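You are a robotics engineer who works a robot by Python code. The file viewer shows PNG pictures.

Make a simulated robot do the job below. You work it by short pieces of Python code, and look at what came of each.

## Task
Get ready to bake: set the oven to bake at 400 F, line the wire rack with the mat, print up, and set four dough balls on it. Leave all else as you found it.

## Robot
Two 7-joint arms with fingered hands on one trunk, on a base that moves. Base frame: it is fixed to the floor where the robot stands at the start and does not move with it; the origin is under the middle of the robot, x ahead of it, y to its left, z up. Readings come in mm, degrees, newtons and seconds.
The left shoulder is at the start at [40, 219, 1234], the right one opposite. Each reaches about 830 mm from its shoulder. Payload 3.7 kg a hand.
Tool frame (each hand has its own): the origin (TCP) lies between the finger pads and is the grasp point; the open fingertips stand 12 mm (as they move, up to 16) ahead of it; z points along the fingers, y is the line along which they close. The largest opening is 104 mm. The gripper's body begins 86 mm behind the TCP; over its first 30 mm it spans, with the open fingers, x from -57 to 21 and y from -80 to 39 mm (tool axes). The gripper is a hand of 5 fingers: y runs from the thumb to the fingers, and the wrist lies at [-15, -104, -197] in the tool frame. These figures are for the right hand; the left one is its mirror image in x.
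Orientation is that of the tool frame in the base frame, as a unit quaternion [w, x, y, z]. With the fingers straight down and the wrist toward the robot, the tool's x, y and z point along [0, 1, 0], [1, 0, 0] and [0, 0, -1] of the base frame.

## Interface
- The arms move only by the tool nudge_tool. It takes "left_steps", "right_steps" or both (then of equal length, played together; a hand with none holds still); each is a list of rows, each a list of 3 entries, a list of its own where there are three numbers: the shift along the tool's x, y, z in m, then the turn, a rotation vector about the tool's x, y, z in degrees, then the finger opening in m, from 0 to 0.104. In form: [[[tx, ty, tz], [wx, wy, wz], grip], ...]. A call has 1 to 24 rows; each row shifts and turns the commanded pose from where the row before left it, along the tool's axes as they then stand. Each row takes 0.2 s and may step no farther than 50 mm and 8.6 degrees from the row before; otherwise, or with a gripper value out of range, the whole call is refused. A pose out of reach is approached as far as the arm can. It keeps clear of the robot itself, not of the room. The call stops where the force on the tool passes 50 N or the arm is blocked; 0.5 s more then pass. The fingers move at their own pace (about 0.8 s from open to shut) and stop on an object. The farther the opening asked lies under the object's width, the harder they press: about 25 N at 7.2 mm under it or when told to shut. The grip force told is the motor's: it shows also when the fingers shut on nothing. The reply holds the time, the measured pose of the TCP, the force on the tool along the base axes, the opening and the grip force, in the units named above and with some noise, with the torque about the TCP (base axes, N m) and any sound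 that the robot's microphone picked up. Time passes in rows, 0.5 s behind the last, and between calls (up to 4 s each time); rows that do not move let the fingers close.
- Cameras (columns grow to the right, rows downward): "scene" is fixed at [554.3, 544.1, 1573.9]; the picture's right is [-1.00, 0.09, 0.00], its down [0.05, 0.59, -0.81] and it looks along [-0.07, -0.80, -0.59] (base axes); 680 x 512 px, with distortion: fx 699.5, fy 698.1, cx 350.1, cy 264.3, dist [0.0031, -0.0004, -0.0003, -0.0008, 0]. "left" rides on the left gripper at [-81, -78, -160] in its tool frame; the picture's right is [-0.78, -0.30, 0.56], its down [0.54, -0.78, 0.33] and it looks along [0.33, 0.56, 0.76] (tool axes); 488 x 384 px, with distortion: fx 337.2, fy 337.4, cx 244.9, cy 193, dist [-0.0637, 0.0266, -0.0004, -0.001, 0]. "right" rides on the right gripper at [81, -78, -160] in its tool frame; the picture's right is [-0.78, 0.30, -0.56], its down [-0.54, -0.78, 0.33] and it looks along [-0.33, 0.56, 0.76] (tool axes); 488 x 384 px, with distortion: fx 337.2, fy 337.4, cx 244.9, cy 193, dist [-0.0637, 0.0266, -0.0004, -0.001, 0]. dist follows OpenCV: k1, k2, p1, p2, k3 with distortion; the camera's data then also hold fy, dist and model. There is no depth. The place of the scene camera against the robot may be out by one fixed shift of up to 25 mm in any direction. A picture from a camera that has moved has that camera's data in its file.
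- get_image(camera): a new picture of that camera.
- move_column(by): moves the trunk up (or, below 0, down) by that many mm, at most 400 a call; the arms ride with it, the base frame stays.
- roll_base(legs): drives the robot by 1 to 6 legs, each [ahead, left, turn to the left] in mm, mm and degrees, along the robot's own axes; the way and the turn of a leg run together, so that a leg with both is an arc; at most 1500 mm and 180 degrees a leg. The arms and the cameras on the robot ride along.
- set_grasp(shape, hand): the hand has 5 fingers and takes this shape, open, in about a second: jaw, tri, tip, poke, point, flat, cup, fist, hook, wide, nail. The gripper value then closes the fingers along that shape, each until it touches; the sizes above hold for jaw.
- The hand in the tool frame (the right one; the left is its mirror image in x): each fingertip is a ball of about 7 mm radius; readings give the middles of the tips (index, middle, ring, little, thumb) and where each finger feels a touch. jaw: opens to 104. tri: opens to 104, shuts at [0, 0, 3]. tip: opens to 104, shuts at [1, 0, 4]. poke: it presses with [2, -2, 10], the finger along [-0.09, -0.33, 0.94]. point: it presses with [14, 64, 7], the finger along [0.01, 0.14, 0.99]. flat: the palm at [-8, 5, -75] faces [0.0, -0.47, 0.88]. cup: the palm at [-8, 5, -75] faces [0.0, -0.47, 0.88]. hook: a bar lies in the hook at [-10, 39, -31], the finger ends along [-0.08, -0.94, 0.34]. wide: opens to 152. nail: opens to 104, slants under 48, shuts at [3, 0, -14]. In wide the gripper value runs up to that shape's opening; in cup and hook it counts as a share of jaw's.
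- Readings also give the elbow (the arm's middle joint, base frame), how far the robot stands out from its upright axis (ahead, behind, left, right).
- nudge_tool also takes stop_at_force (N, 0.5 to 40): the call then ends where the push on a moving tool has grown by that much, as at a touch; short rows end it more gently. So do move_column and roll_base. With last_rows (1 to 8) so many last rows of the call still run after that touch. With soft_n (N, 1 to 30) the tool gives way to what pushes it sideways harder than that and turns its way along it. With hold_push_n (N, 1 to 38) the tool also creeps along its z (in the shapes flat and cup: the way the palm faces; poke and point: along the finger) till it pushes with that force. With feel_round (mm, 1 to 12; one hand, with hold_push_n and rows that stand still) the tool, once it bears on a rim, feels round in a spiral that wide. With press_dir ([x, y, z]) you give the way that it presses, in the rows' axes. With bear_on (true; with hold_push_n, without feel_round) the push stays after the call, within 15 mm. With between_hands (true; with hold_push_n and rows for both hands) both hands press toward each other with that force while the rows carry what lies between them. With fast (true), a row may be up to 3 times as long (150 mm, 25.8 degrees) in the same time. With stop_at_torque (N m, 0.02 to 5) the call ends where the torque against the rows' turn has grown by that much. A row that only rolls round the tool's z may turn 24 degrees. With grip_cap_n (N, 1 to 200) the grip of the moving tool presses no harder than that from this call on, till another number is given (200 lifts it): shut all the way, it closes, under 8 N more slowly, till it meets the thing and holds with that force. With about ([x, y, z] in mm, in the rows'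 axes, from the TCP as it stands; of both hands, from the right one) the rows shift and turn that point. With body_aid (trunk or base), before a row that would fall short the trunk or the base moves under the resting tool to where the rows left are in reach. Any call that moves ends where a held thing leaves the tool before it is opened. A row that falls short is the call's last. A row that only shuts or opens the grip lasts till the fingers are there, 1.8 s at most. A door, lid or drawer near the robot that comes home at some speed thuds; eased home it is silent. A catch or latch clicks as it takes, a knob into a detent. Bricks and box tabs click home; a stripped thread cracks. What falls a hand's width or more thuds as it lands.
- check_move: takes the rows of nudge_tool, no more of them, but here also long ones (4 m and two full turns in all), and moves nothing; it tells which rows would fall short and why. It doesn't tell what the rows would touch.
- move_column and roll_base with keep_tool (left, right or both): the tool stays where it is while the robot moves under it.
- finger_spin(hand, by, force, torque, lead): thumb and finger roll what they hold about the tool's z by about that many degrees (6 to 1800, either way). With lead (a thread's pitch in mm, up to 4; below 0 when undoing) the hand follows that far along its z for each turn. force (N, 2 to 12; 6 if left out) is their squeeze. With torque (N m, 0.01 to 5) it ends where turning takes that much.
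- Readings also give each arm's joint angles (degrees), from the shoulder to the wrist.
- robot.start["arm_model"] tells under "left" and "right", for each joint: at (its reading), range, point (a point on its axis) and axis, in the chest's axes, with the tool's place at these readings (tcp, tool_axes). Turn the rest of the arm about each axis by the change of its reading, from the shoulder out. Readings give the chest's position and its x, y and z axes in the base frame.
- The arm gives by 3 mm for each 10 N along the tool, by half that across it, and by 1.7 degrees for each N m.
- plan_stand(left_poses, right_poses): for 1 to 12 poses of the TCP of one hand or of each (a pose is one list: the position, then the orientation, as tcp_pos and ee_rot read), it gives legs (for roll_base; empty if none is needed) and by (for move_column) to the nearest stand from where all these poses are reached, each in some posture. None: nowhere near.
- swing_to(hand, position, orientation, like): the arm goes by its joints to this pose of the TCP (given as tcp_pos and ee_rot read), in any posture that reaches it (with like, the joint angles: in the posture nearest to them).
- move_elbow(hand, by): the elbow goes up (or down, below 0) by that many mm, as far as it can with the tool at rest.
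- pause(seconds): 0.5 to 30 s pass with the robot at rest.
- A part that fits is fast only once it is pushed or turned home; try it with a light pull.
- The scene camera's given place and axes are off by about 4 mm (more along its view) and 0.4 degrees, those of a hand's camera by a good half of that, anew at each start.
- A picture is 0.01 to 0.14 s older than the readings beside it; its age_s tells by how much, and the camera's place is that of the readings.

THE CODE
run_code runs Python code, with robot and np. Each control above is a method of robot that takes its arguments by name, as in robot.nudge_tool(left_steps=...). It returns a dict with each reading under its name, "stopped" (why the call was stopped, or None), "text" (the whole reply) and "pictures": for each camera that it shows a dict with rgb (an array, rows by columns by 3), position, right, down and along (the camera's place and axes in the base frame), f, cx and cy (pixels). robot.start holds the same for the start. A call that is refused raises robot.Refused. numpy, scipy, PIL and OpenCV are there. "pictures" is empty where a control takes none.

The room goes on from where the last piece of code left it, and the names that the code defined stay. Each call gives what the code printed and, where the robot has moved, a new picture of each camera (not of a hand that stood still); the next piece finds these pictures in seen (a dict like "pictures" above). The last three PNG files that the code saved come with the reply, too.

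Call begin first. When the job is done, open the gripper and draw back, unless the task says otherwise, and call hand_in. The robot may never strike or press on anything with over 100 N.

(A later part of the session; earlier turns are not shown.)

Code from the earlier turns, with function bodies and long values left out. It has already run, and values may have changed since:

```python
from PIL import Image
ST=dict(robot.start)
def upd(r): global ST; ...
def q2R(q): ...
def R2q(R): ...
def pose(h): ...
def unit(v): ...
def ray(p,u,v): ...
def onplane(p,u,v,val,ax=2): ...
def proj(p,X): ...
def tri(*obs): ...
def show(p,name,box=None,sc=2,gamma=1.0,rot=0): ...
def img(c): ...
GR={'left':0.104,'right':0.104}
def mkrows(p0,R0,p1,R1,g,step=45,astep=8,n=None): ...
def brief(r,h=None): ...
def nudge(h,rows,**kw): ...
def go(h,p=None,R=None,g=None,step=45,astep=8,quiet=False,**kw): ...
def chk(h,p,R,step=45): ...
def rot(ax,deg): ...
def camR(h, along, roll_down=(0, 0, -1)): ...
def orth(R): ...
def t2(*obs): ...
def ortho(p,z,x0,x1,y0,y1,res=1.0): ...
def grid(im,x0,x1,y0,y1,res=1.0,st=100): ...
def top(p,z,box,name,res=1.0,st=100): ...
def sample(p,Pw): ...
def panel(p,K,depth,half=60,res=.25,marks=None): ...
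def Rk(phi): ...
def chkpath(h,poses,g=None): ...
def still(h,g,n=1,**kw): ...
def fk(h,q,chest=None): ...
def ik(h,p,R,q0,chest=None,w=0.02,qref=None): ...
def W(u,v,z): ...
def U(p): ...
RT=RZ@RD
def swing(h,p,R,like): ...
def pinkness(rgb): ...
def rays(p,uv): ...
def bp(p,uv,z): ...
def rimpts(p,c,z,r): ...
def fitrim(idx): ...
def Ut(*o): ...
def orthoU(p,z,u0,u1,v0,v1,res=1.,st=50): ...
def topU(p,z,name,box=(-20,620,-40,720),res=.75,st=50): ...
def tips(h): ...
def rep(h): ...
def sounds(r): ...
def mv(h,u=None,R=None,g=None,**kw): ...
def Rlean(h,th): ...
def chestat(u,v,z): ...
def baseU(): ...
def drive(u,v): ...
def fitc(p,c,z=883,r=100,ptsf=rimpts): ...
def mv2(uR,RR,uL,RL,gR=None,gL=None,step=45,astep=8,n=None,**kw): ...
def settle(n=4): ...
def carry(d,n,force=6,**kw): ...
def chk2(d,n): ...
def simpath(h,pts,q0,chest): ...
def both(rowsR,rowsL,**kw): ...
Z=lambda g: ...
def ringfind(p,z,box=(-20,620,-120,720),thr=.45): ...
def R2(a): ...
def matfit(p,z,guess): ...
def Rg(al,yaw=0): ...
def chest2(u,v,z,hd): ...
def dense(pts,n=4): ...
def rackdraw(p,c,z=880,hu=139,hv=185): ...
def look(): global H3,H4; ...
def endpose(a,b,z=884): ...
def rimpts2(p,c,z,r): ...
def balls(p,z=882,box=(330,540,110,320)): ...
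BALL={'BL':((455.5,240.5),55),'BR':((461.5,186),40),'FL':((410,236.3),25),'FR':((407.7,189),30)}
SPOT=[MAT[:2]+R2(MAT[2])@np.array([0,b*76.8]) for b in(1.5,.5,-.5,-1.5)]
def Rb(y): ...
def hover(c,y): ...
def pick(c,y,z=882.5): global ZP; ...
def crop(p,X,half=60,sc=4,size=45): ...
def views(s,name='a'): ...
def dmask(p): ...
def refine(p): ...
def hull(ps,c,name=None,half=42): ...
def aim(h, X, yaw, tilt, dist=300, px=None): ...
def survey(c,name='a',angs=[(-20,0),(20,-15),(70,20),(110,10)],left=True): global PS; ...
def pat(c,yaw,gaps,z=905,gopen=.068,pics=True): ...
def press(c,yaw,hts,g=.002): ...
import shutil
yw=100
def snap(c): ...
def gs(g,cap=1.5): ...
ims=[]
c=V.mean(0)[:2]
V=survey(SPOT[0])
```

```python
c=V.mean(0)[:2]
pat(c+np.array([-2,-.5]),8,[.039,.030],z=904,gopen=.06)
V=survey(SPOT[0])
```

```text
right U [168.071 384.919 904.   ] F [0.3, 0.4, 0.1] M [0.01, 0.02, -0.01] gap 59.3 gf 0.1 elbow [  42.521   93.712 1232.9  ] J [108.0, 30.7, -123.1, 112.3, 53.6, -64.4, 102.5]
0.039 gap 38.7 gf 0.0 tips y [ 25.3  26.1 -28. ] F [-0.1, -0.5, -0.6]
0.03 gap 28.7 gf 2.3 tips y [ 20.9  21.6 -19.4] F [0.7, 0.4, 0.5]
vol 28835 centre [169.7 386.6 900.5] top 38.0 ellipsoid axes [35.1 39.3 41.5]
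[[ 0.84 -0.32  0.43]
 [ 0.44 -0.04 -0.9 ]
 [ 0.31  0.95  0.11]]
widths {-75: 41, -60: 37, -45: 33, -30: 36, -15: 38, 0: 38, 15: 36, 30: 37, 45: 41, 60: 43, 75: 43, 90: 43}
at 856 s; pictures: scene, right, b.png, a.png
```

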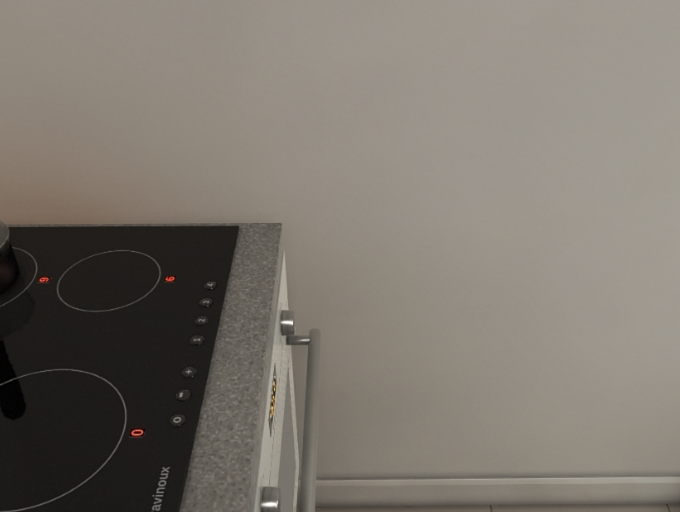

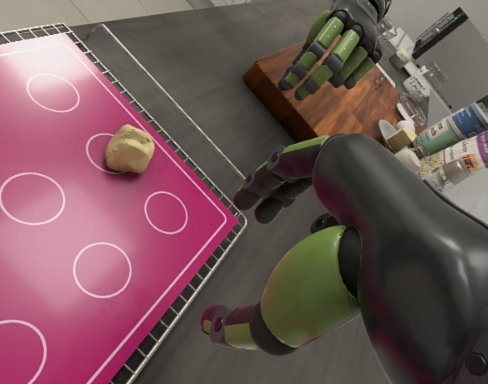

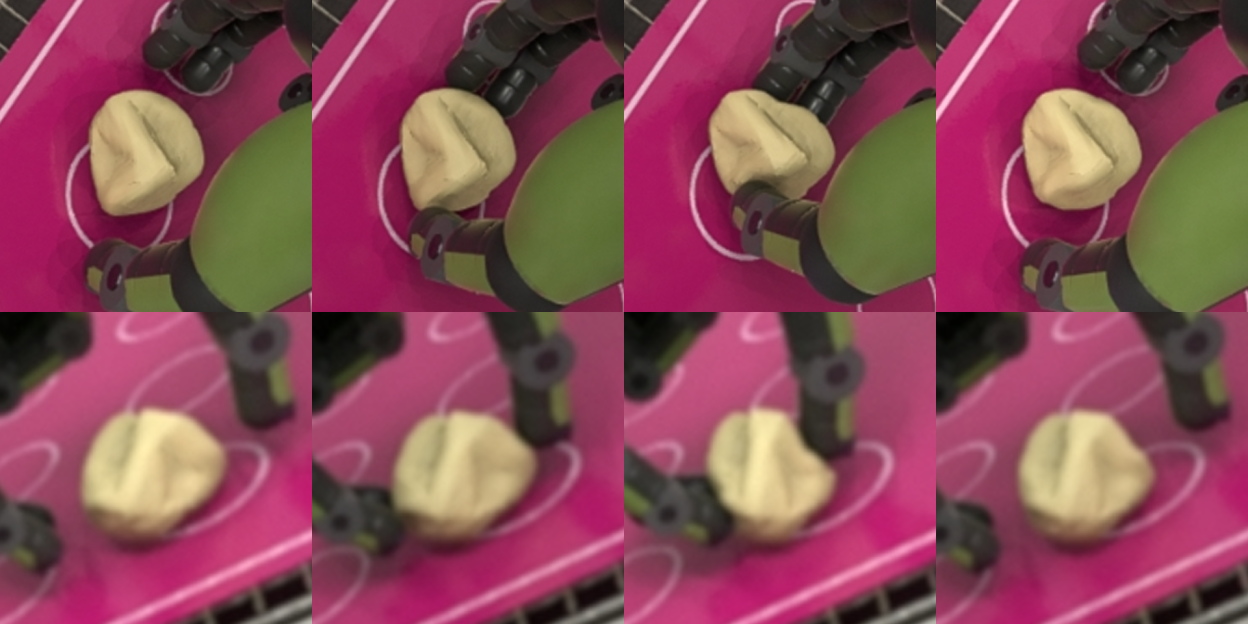

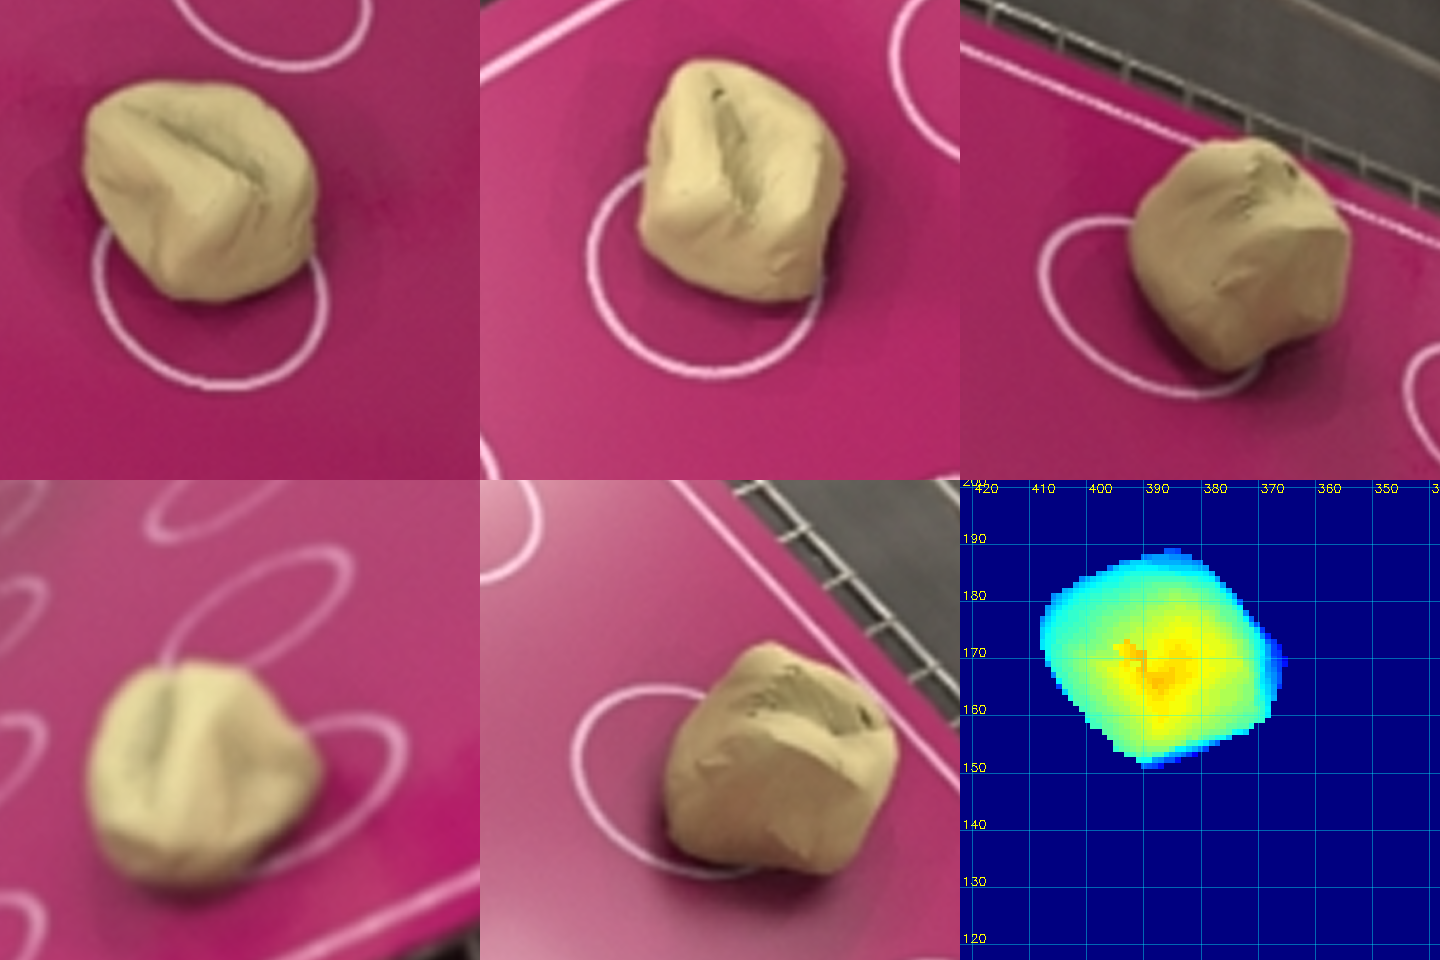

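```python
c=V.mean(0)[:2]
pat(c+np.array([-.5,-1]),66,[.039,.029],z=902,gopen=.06,pics=False)
V=survey(SPOT[0])
r=mv('right',(220,290,1010),Rb(40))
r=mv('left',(60,580,1070),rot('z',-50)@RT@rot('x',-5))
r=drive(-272,345);rep('right');rep('left')
```

```text
right U [167.525 385.477 902.   ] F [-0.7, -0.8, 0.1] M [0.02, -0.04, 0.03] gap 59.0 gf 0.1 elbow [  23.936   32.926 1219.9  ] J [107.1, 42.1, -124.2, 103.0, 91.9, -27.7, 8.9]
0.039 gap 38.2 gf 0.1 tips y [ 25.7  26.6 -28.1] F [-0.8, -0.1, 0.1]
0.029 gap 24.7 gf 1.1 tips y [ 18.9  19.9 -19.9] F [0.6, -0.1, 0.8]
vol 28436 centre [169.8 388.1 899.9] top 37.0 ellipsoid axes [35.7 38.9 40.6]
[[-0.62  0.29 -0.73]
 [-0.45  0.63  0.63]
 [ 0.65  0.72 -0.25]]
widths {-75: 40, -60: 37, -45: 34, -30: 38, -15: 39, 0: 40, 15: 38, 30: 39, 45: 41, 60: 42, 75: 42, 90: 41}
right U [ 219.059  291.106 1010.6  ] F [0.1, 0.3, -0.4] M [0.02, 0.01, -0.04] gap 59.7 gf 0.1 elbow [ -24.941  -32.906 1248.4  ] J [121.7, 54.6, -121.7, 104.6, 89.6, -45.5, 27.0]
left U [  57.839  577.9   1070.9  ] F [0.2, 0.2, 0.2] M [0.03, 0.0, 0.0] gap 55.3 gf 0.0 elbow [-225.739  867.992 1181.4  ] J [95.8, 50.2, -77.3, 109.2, 102.7, -62.8, -5.1]
base [-270.25   345.138    0.   ] [130.3, 715.7, 10.6]
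right U [ 302.632  266.128 1010.4  ] F [0.0, 0.1, -0.1] M [0.0, 0.01, 0.01] gap 59.7 gf 0.2 elbow [  59.904  -51.261 1251.1  ] J [121.7, 54.5, -122.3, 104.5, 89.7, -45.0, 26.8]
left U [ 142.328  553.999 1071.4  ] F [-0.5, -0.9, -0.2] M [-0.02, -0.01, 0.01] gap 55.3 gf 0.2 elbow [-137.097  847.334 1180.1  ] J [95.8, 50.1, -77.3, 109.1, 103.0, -63.0, -5.0]
at 883 s; pictures: scene, right, left, a.png
```

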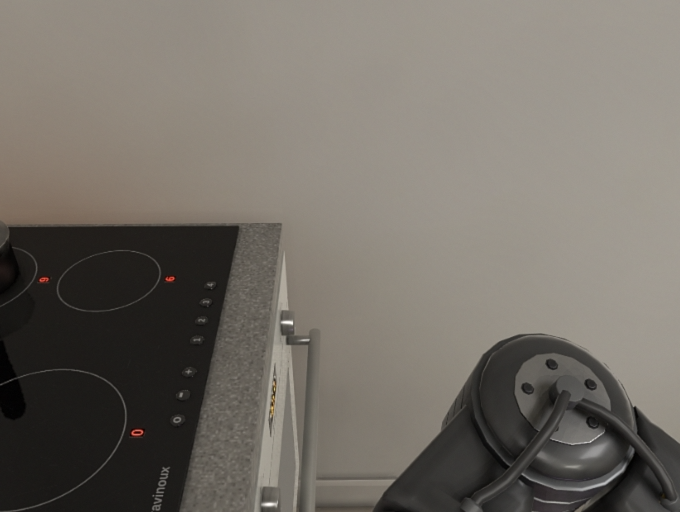

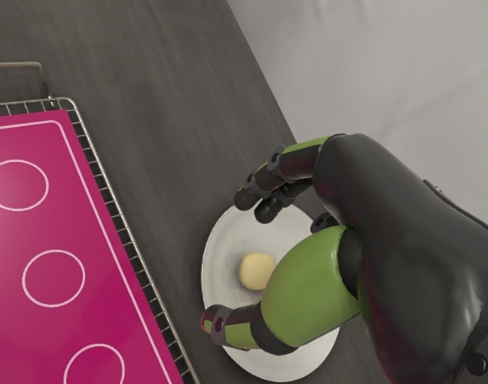

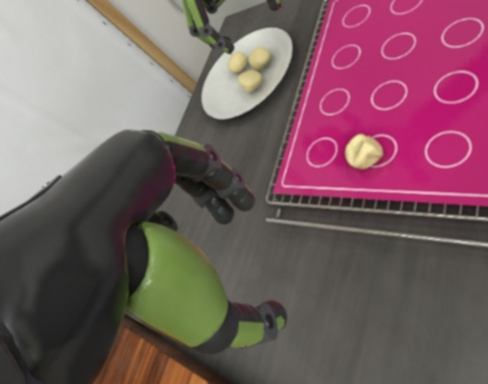

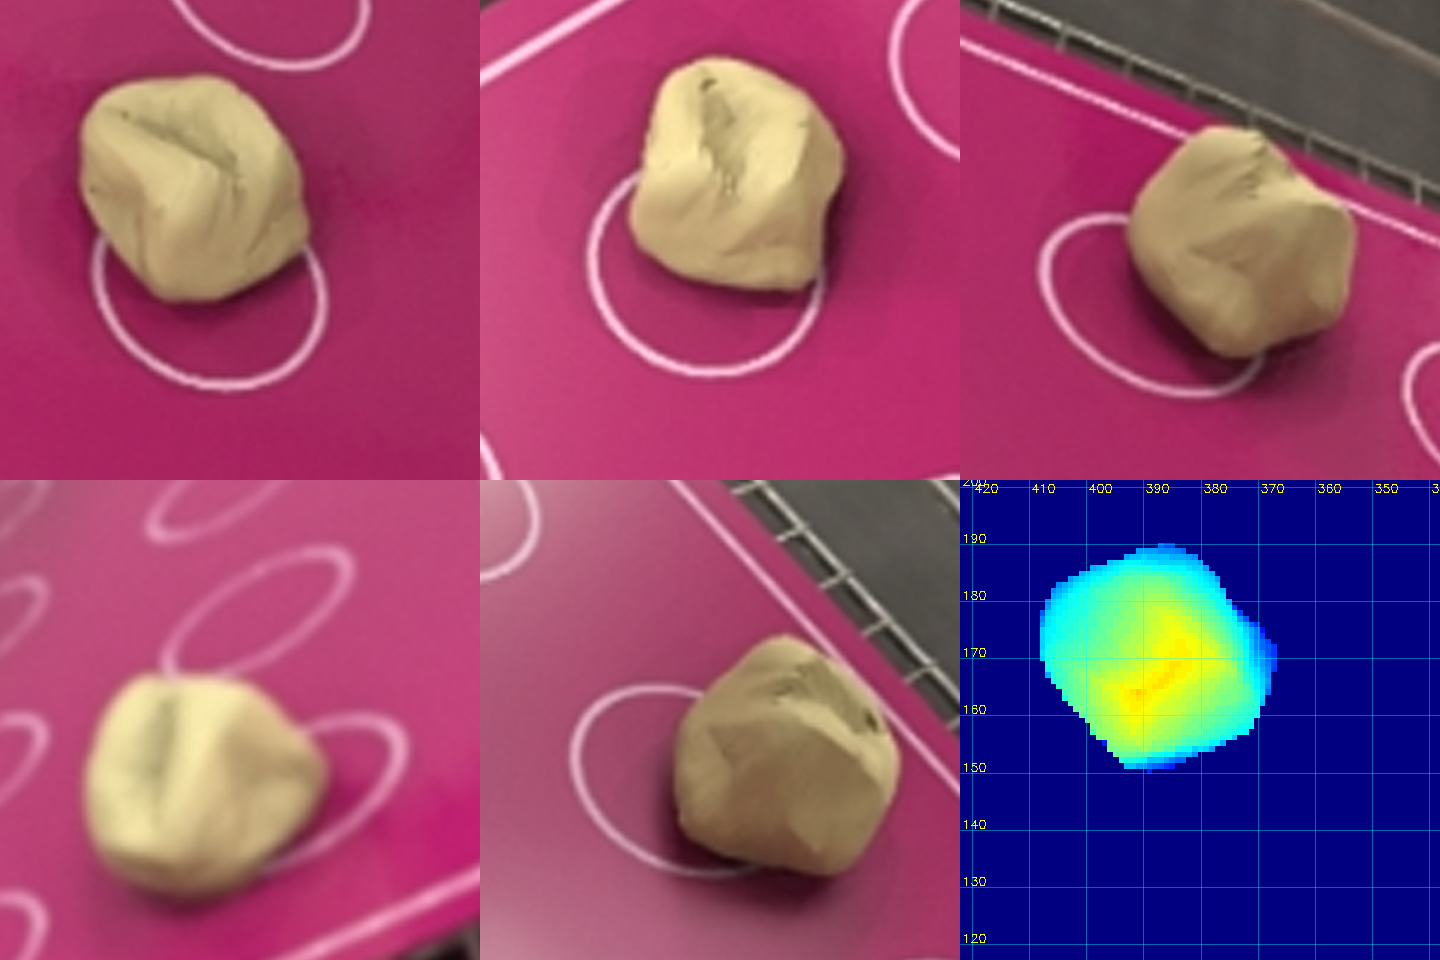

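```python
r=upd(robot.move_elbow(hand='right',by=-150));rep('right');sounds(r)
hover(*BALL['BR'])
```

```text
right U [ 302.029  267.384 1010.5  ] F [-0.2, 0.3, -0.3] M [0.04, -0.01, 0.02] gap 59.7 gf 0.0 elbow [  79.698  -44.151 1101.4  ] J [71.3, 53.6, -55.0, 104.4, 70.3, -76.0, 20.6]
right U [464.464 184.945 959.8  ] F [-0.5, 0.4, 0.0] M [0.01, 0.02, -0.02] gap 51.7 gf 0.0 elbow [ 113.724   17.978 1100.4  ] J [74.2, 40.9, -53.2, 53.9, 76.7, -67.1, -19.7]
right U [459.738 187.575 922.1  ] F [-0.4, -1.1, 0.1] M [0.01, 0.01, -0.04] gap 51.7 gf 0.1 elbow [ 109.632   12.733 1079.9  ] J [69.7, 41.2, -52.8, 55.0, 76.3, -63.4, -20.1]
right U [461.465 184.804 915.1  ] F [0.2, 0.2, 0.7] M [-0.01, -0.01, -0.01] gap 51.7 gf 0.1 elbow [ 107.629   15.181 1079.8  ] J [69.1, 40.9, -52.7, 54.0, 76.5, -62.6, -21.0]
[[480.256 212.716 911.336]
 [492.725 199.679 911.753]
 [435.325 162.325 910.639]]
at 892 s; pictures: scene, right, a.png
```

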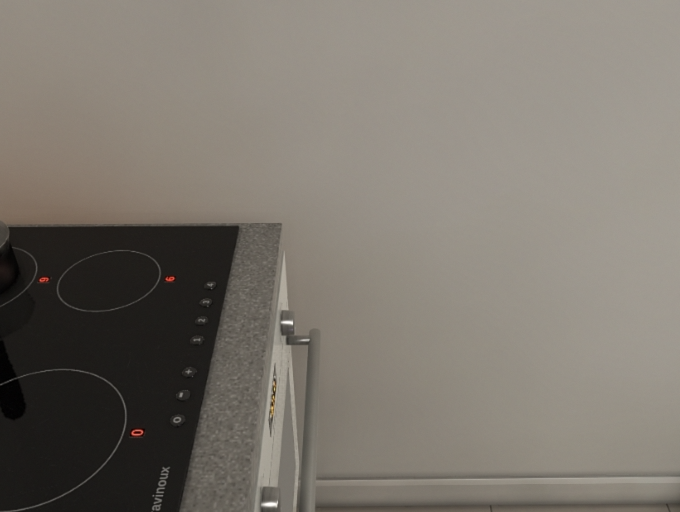

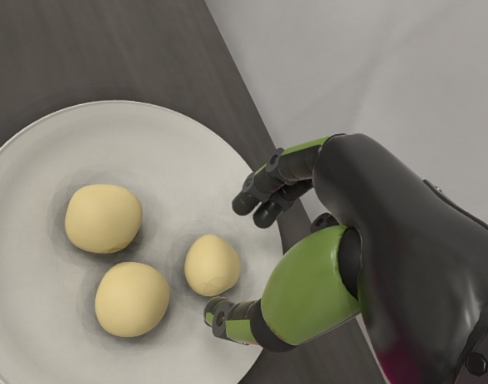

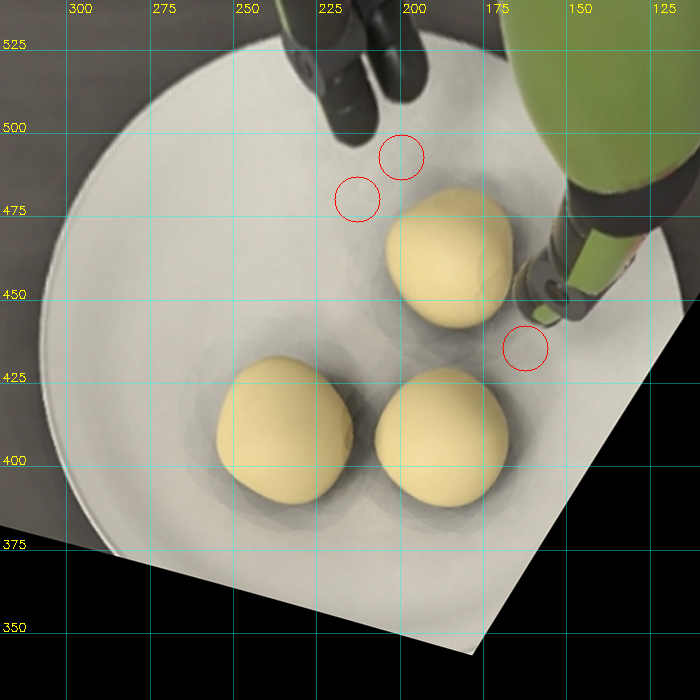

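```python
print(rep('right'))
print(SPOT, BALL, GR)
pl=img('left'); pr=img('right'); ps=img('scene')
from PIL import Image
Image.fromarray(pl['rgb']).resize((976,768)).save('l.png')
Image.fromarray(pr['rgb']).resize((976,768)).save('r.png')
Image.fromarray(ps['rgb']).save('s.png')
```

```text
right U [461.236 184.535 915.15 ] F [-0.65, 0.1, 0.15] M [-0.02, -0.03, 0.01] gap 51.7 gf 0.0 elbow [ 106.23    13.864 1077.4  ] J [69.1, 41.0, -52.7, 54.1, 76.5, -62.6, -21.0]
None
[array([159.288, 380.179]), array([160.763, 303.393]), array([162.237, 226.607]), array([163.712, 149.821])] {'BL': ((455.5, 240.5), 55), 'BR': ((461.5, 186), 40), 'FL': ((410, 236.3), 25), 'FR': ((407.7, 189), 30)} {'left': 0.056, 'right': 0.052}
at 892 s; pictures: l.png, r.png, s.png
```

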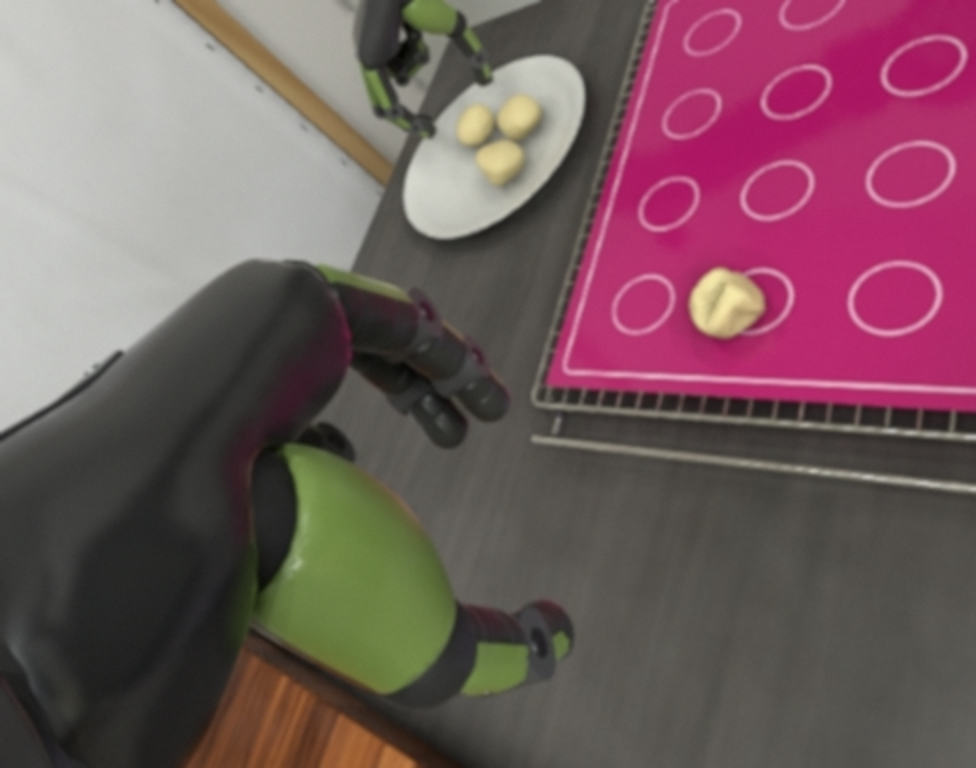

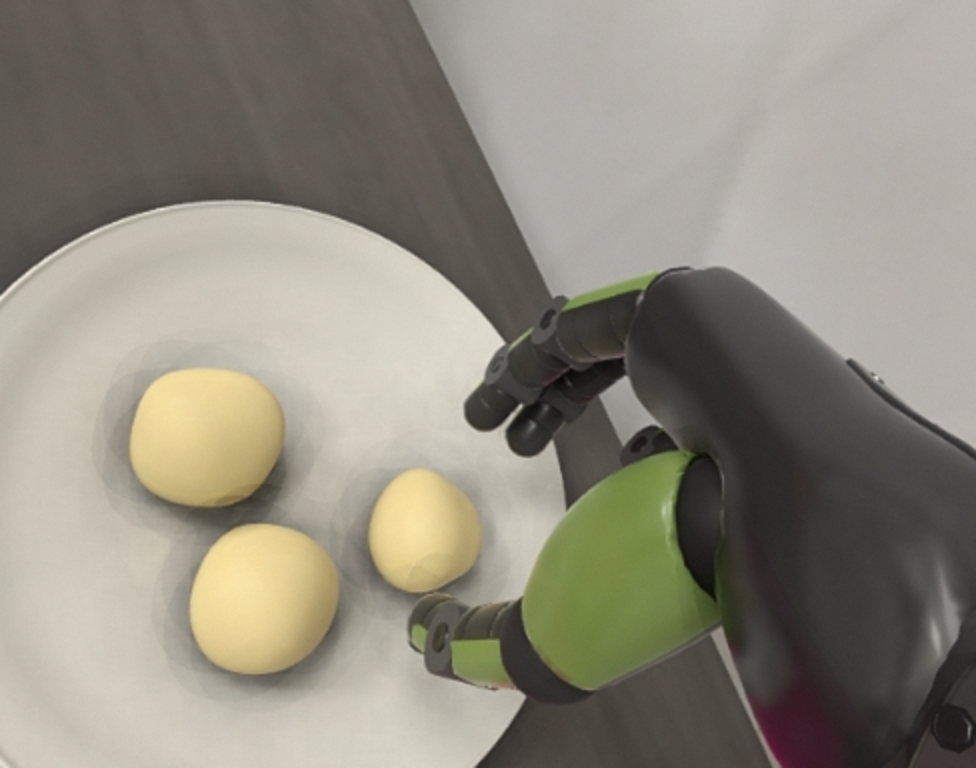

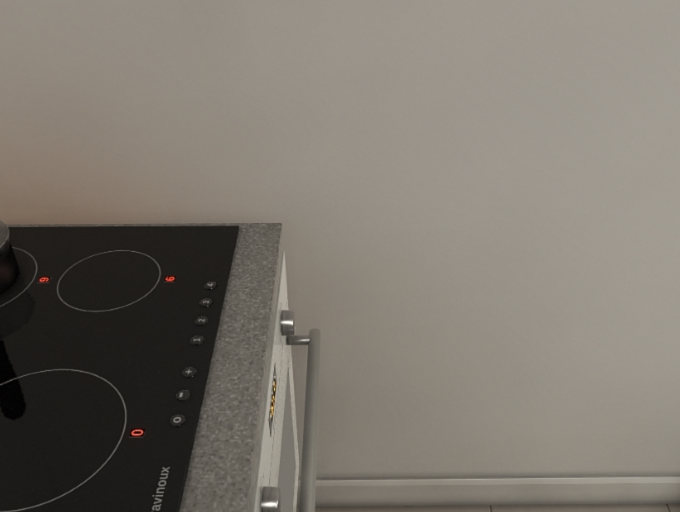

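```python
c=(462,185.3);y=40
ims=[]
r=mv('right',(*c,900),Rb(y),step=5,stop_at_force=2);print(r['stopped'])
r=mv('right',(*c,883.5),Rb(y),step=3,stop_at_force=2);print(r['stopped'])
settle(2);rep('right')
snap((*c,882))
gs(.044);snap((*c,882))
print(r['text'][-900:])
Image.fromarray(np.hstack(ims)).save('a.png')
```

```text
right U [463.176 184.741 899.4  ] F [0.4, -0.7, -0.7] M [0.01, 0.0, -0.02] gap 51.7 gf 0.0 elbow [ 108.464   19.762 1070.6  ] J [67.8, 40.2, -52.5, 52.7, 76.4, -61.1, -22.2]
None
right U [462.398 185.682 883.7  ] F [-0.1, -0.5, 0.0] M [0.02, -0.01, 0.03] gap 51.7 gf 0.2 elbow [ 104.977   16.974 1066.9  ] J [66.1, 39.9, -52.2, 52.4, 76.4, -59.3, -23.4]
None
right U [462.601 185.648 885.   ] F [-0.45, 0.4, 0.05] M [0.0, -0.02, 0.01] gap 51.7 gf 0.0 elbow [ 106.817   21.536 1064.8  ] J [66.1, 39.9, -52.2, 52.4, 76.5, -59.3, -23.4]
0.044 gap 44.1 gf 0.1 tips y [ 29.5  29.1 -29.2]
-6.6, -55.4], [35.9, -8.2, -62.1], [-0.1, -36.2, 2.8]]
left_joint angles: [95.7, 50.0, -76.9, 109.0, 102.8, -63.2, -5.0]
left_elbow: [300.8, 1202.4, 1184.5]
right_tcp_pos: [847.8, 498.0, 883.7]
right_ee_rot: [0.007, 0.456, 0.89, 0.01]
right_force: [-0.1, -0.5, 0.0]
right_moment: [0.02, -0.01, 0.03]
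right_finger_gap: 51.7
right_grasp_force: 0.2
right_shape: tri
right_fingertips: [[9.4, 32.6, 4.4], [-8.6, 33.8, 4.0], [-24.4, -7.1, -55.2], [-35.7, -8.0, -61.9], [-0.4, -34.2, 3.9]]
right_joint angles: [66.1, 39.9, -52.2, 52.4, 76.4, -59.3, -23.4]
right_elbow: [478.0, 358.5, 1066.9]
right joints allow a turn about the tool's z of: [110.0, -20.0]
trunk travel left (down, up): [-393.0, 79.0]
robot x, y, heading: [130.0, 715.7, 10.6]
stands out: [732.0, 348.0, 519.0, 486.0]
chest position: [133.2, 713.1, 1154.1]
chest axes: [[0.983, 0.1836, -0.0026], [-0.1836, 0.983, 0.0005], [0.0027, 0.0, 1.0]]
at 898 s; pictures: scene, right, a.png
```

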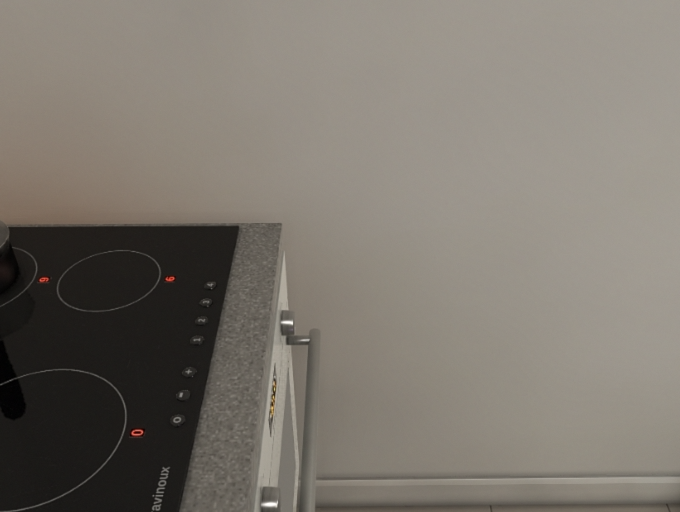

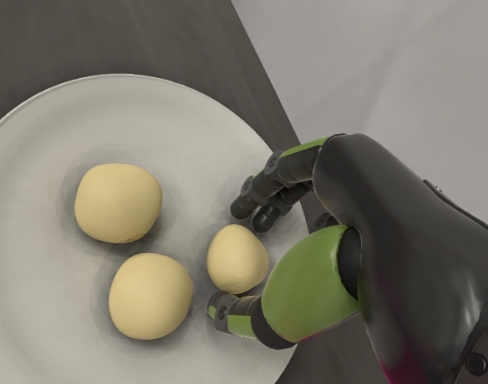

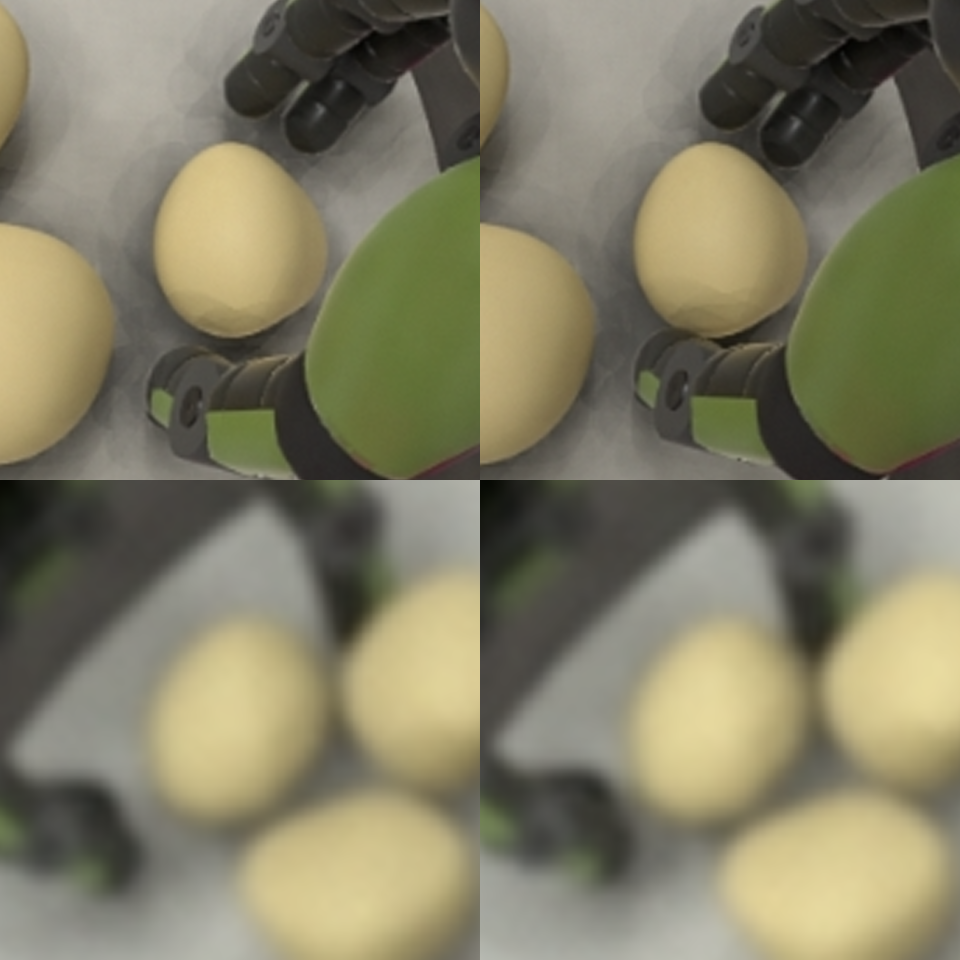

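```python
ims=[]
gs(.039);snap((*c,882))
gs(.035);snap((*c,882))
gs(.0315);snap((*c,882))
print([ (k,ST[k]) for k in ST if 'touch' in k or 'feel' in k])
Image.fromarray(np.hstack(ims)).save('a.png')
```

```text
0.039 gap 39.3 gf 0.1 tips y [ 27.4  26.6 -26.7]
0.035 gap 33.0 gf 1.1 tips y [ 23.9  25.  -23.9]
0.0315 gap 29.1 gf 0.9 tips y [ 21.8  21.4 -22.9]
[('right_touch', [[5.3, 47.6, -5.1], None, None, None, [7.3, -53.5, -8.2]]), ('left_touch', [[-5.1, 55.0, -1.6], None, None, None, [-3.3, -53.4, -7.0]])]
at 901 s; pictures: scene, right, a.png
```

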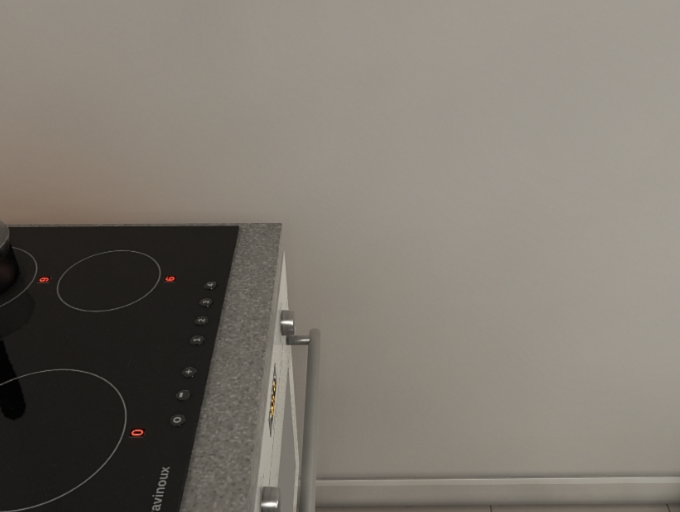

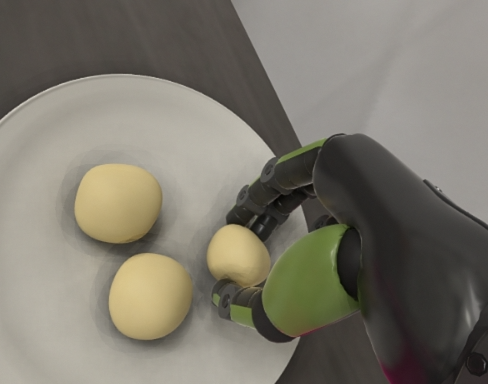

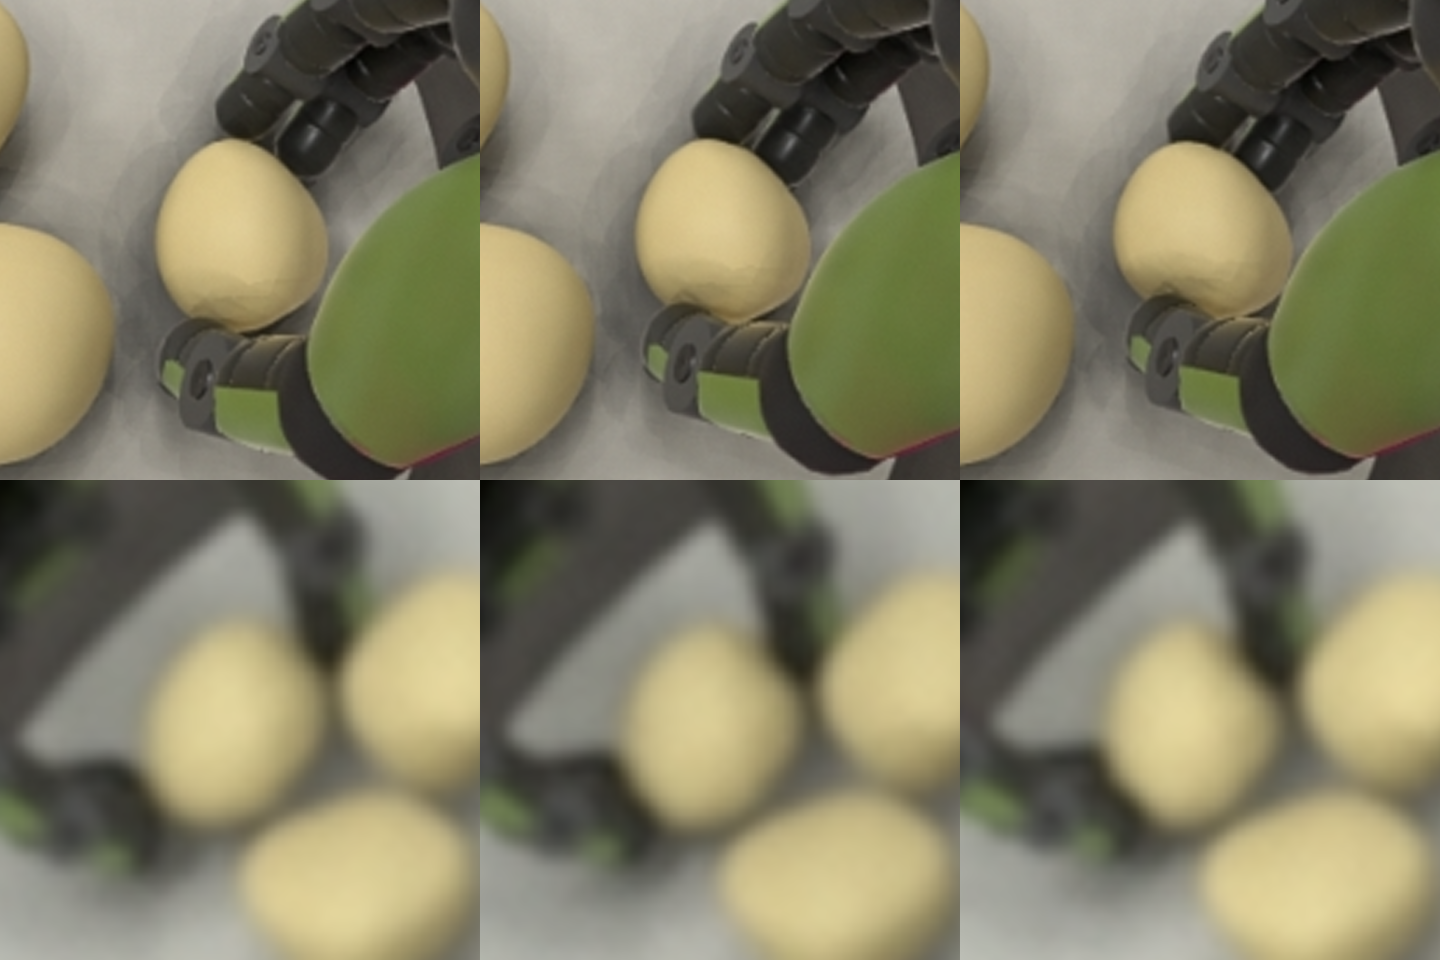

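```python
ims=[]
r=mv('right',(*c,894),Rb(y),step=3);print(r['stopped'])
snap((*c,892))
Image.fromarray(np.hstack(ims)).save('a.png')
```

```text
right U [461.334 185.195 894.2  ] F [-0.2, -0.9, 0.4] M [0.0, 0.0, 0.02] gap 28.5 gf 1.2 elbow [ 107.691   19.399 1068.4  ] J [67.3, 40.1, -52.5, 53.0, 75.7, -61.0, -21.9]
None
at 902 s; pictures: scene, right, a.png
```

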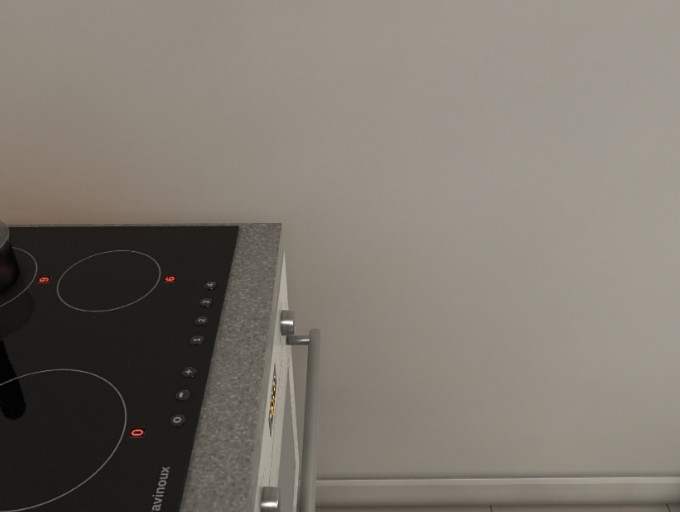

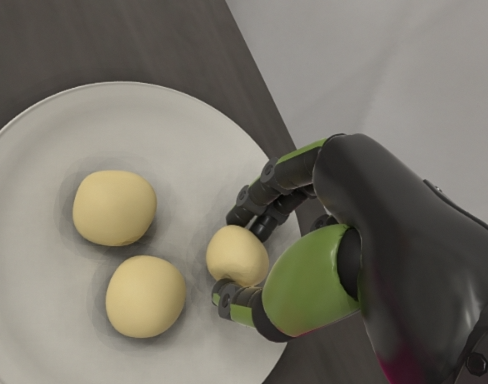

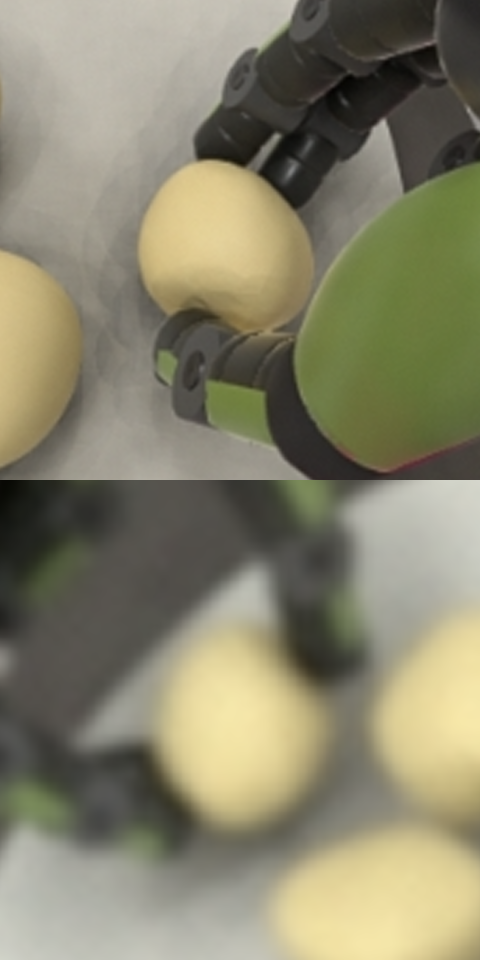

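```python
def carry(c,y,s,ys=55,zc=935):
    r=mv('right',(*c,zc),Rb(y),step=8)
    if r['stopped']: print(r['stopped']);return False
    r=mv('right',(*s,zc),Rb(ys),step=16)
    if r['stopped']: print(r['stopped']);return False
    r=mv('right',(*s,915),Rb(ys),step=6)
    if r['stopped']: print(r['stopped']);return False
    return True
ims=[]
s=SPOT[1]
print(carry(c,y,s))
snap((*s,910))
Image.fromarray(np.hstack(ims)).save('a.png')
```

```text
right U [462.45  186.288 934.6  ] F [-0.2, 0.3, -0.5] M [0.02, 0.01, -0.02] gap 28.7 gf 0.5 elbow [ 111.155   13.759 1085.6  ] J [71.5, 41.3, -53.7, 54.6, 76.9, -64.1, -20.1]
right U [161.251 302.607 935.3  ] F [0.0, 0.1, -1.1] M [0.02, 0.01, 0.02] gap 28.6 gf 0.5 elbow [  45.448  -73.592 1069.   ] J [56.6, 59.5, -56.8, 130.8, 63.5, -68.8, 26.6]
right U [159.527 304.073 915.1  ] F [-0.9, -0.1, -0.1] M [0.0, -0.01, -0.03] gap 28.6 gf 0.3 elbow [  40.253  -72.606 1062.7  ] J [53.8, 59.4, -58.1, 130.8, 59.6, -66.6, 26.9]
True
at 910 s; pictures: scene, right, a.png
```

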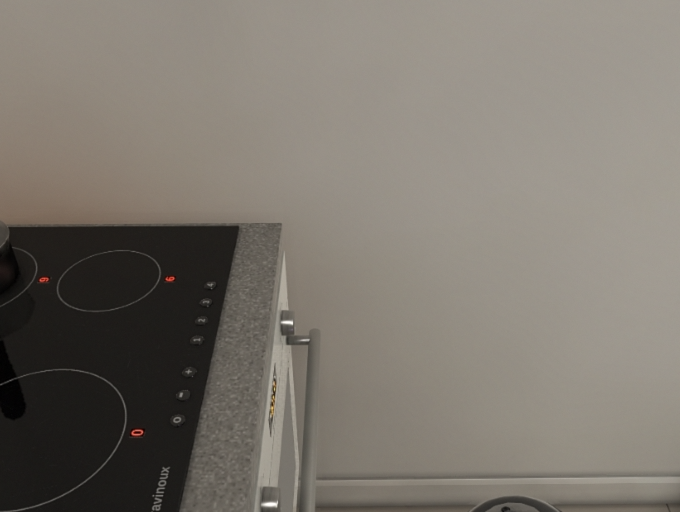

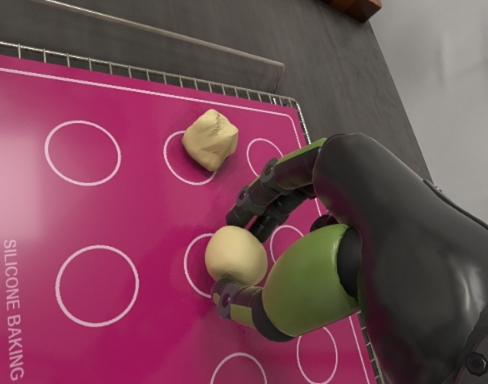

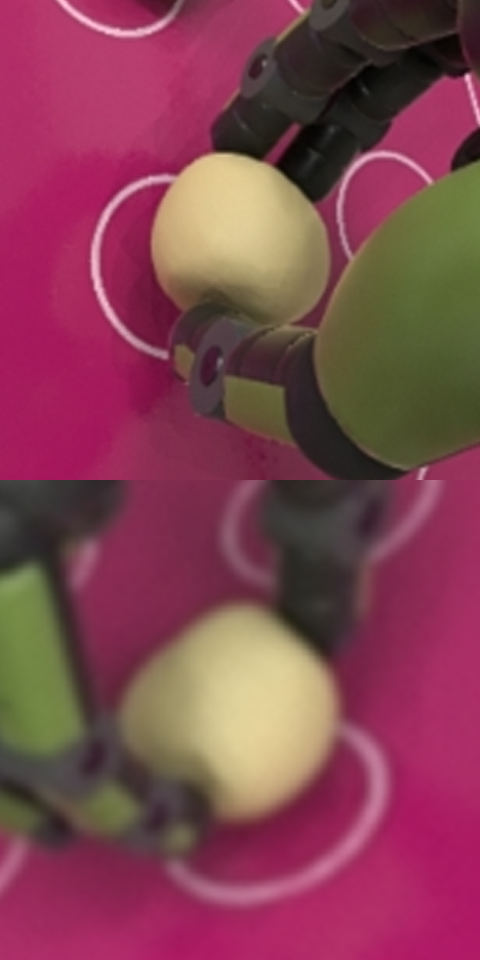

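```python
def put(s,z=905.5,ys=55):
    r=mv('right',(*s,z),Rb(ys),step=2.5,stop_at_force=2);print(r['stopped'])
    snap((*s,903))
    gs(.040);gs(.056)
    snap((*s,903))
    r=mv('right',(*s,925),Rb(ys),step=5)
    r=mv('right',(*s,960),Rb(ys),step=12)
    snap((*s,903))
ims=[]
put(s)
Image.fromarray(np.hstack(ims)).save('a.png')
```

```text
right U [160.27  302.327 907.   ] F [0.2, 0.3, 0.0] M [-0.02, 0.01, 0.01] gap 28.6 gf 0.5 elbow [  34.374  -78.095 1054.9  ] J [52.5, 59.6, -58.7, 130.1, 58.4, -65.2, 26.3]
None
0.04 gap 38.3 gf 0.1 tips y [ 27.9  26.9 -28.2]
0.056 gap 54.8 gf 0.0 tips y [ 33.2  34.8 -35.7]
right U [161.489 304.633 923.9  ] F [-0.3, 0.2, 0.1] M [0.03, 0.03, -0.01] gap 54.8 gf 0.0 elbow [  43.486  -71.643 1060.6  ] J [54.8, 59.1, -57.4, 130.5, 61.0, -67.6, 26.6]
right U [161.494 303.329 959.8  ] F [-0.5, 0.1, 0.5] M [0.01, 0.03, 0.01] gap 54.8 gf 0.1 elbow [  50.391  -70.185 1078.2  ] J [59.5, 58.8, -54.7, 130.9, 67.1, -72.2, 26.9]
at 916 s; pictures: scene, right, a.png
```

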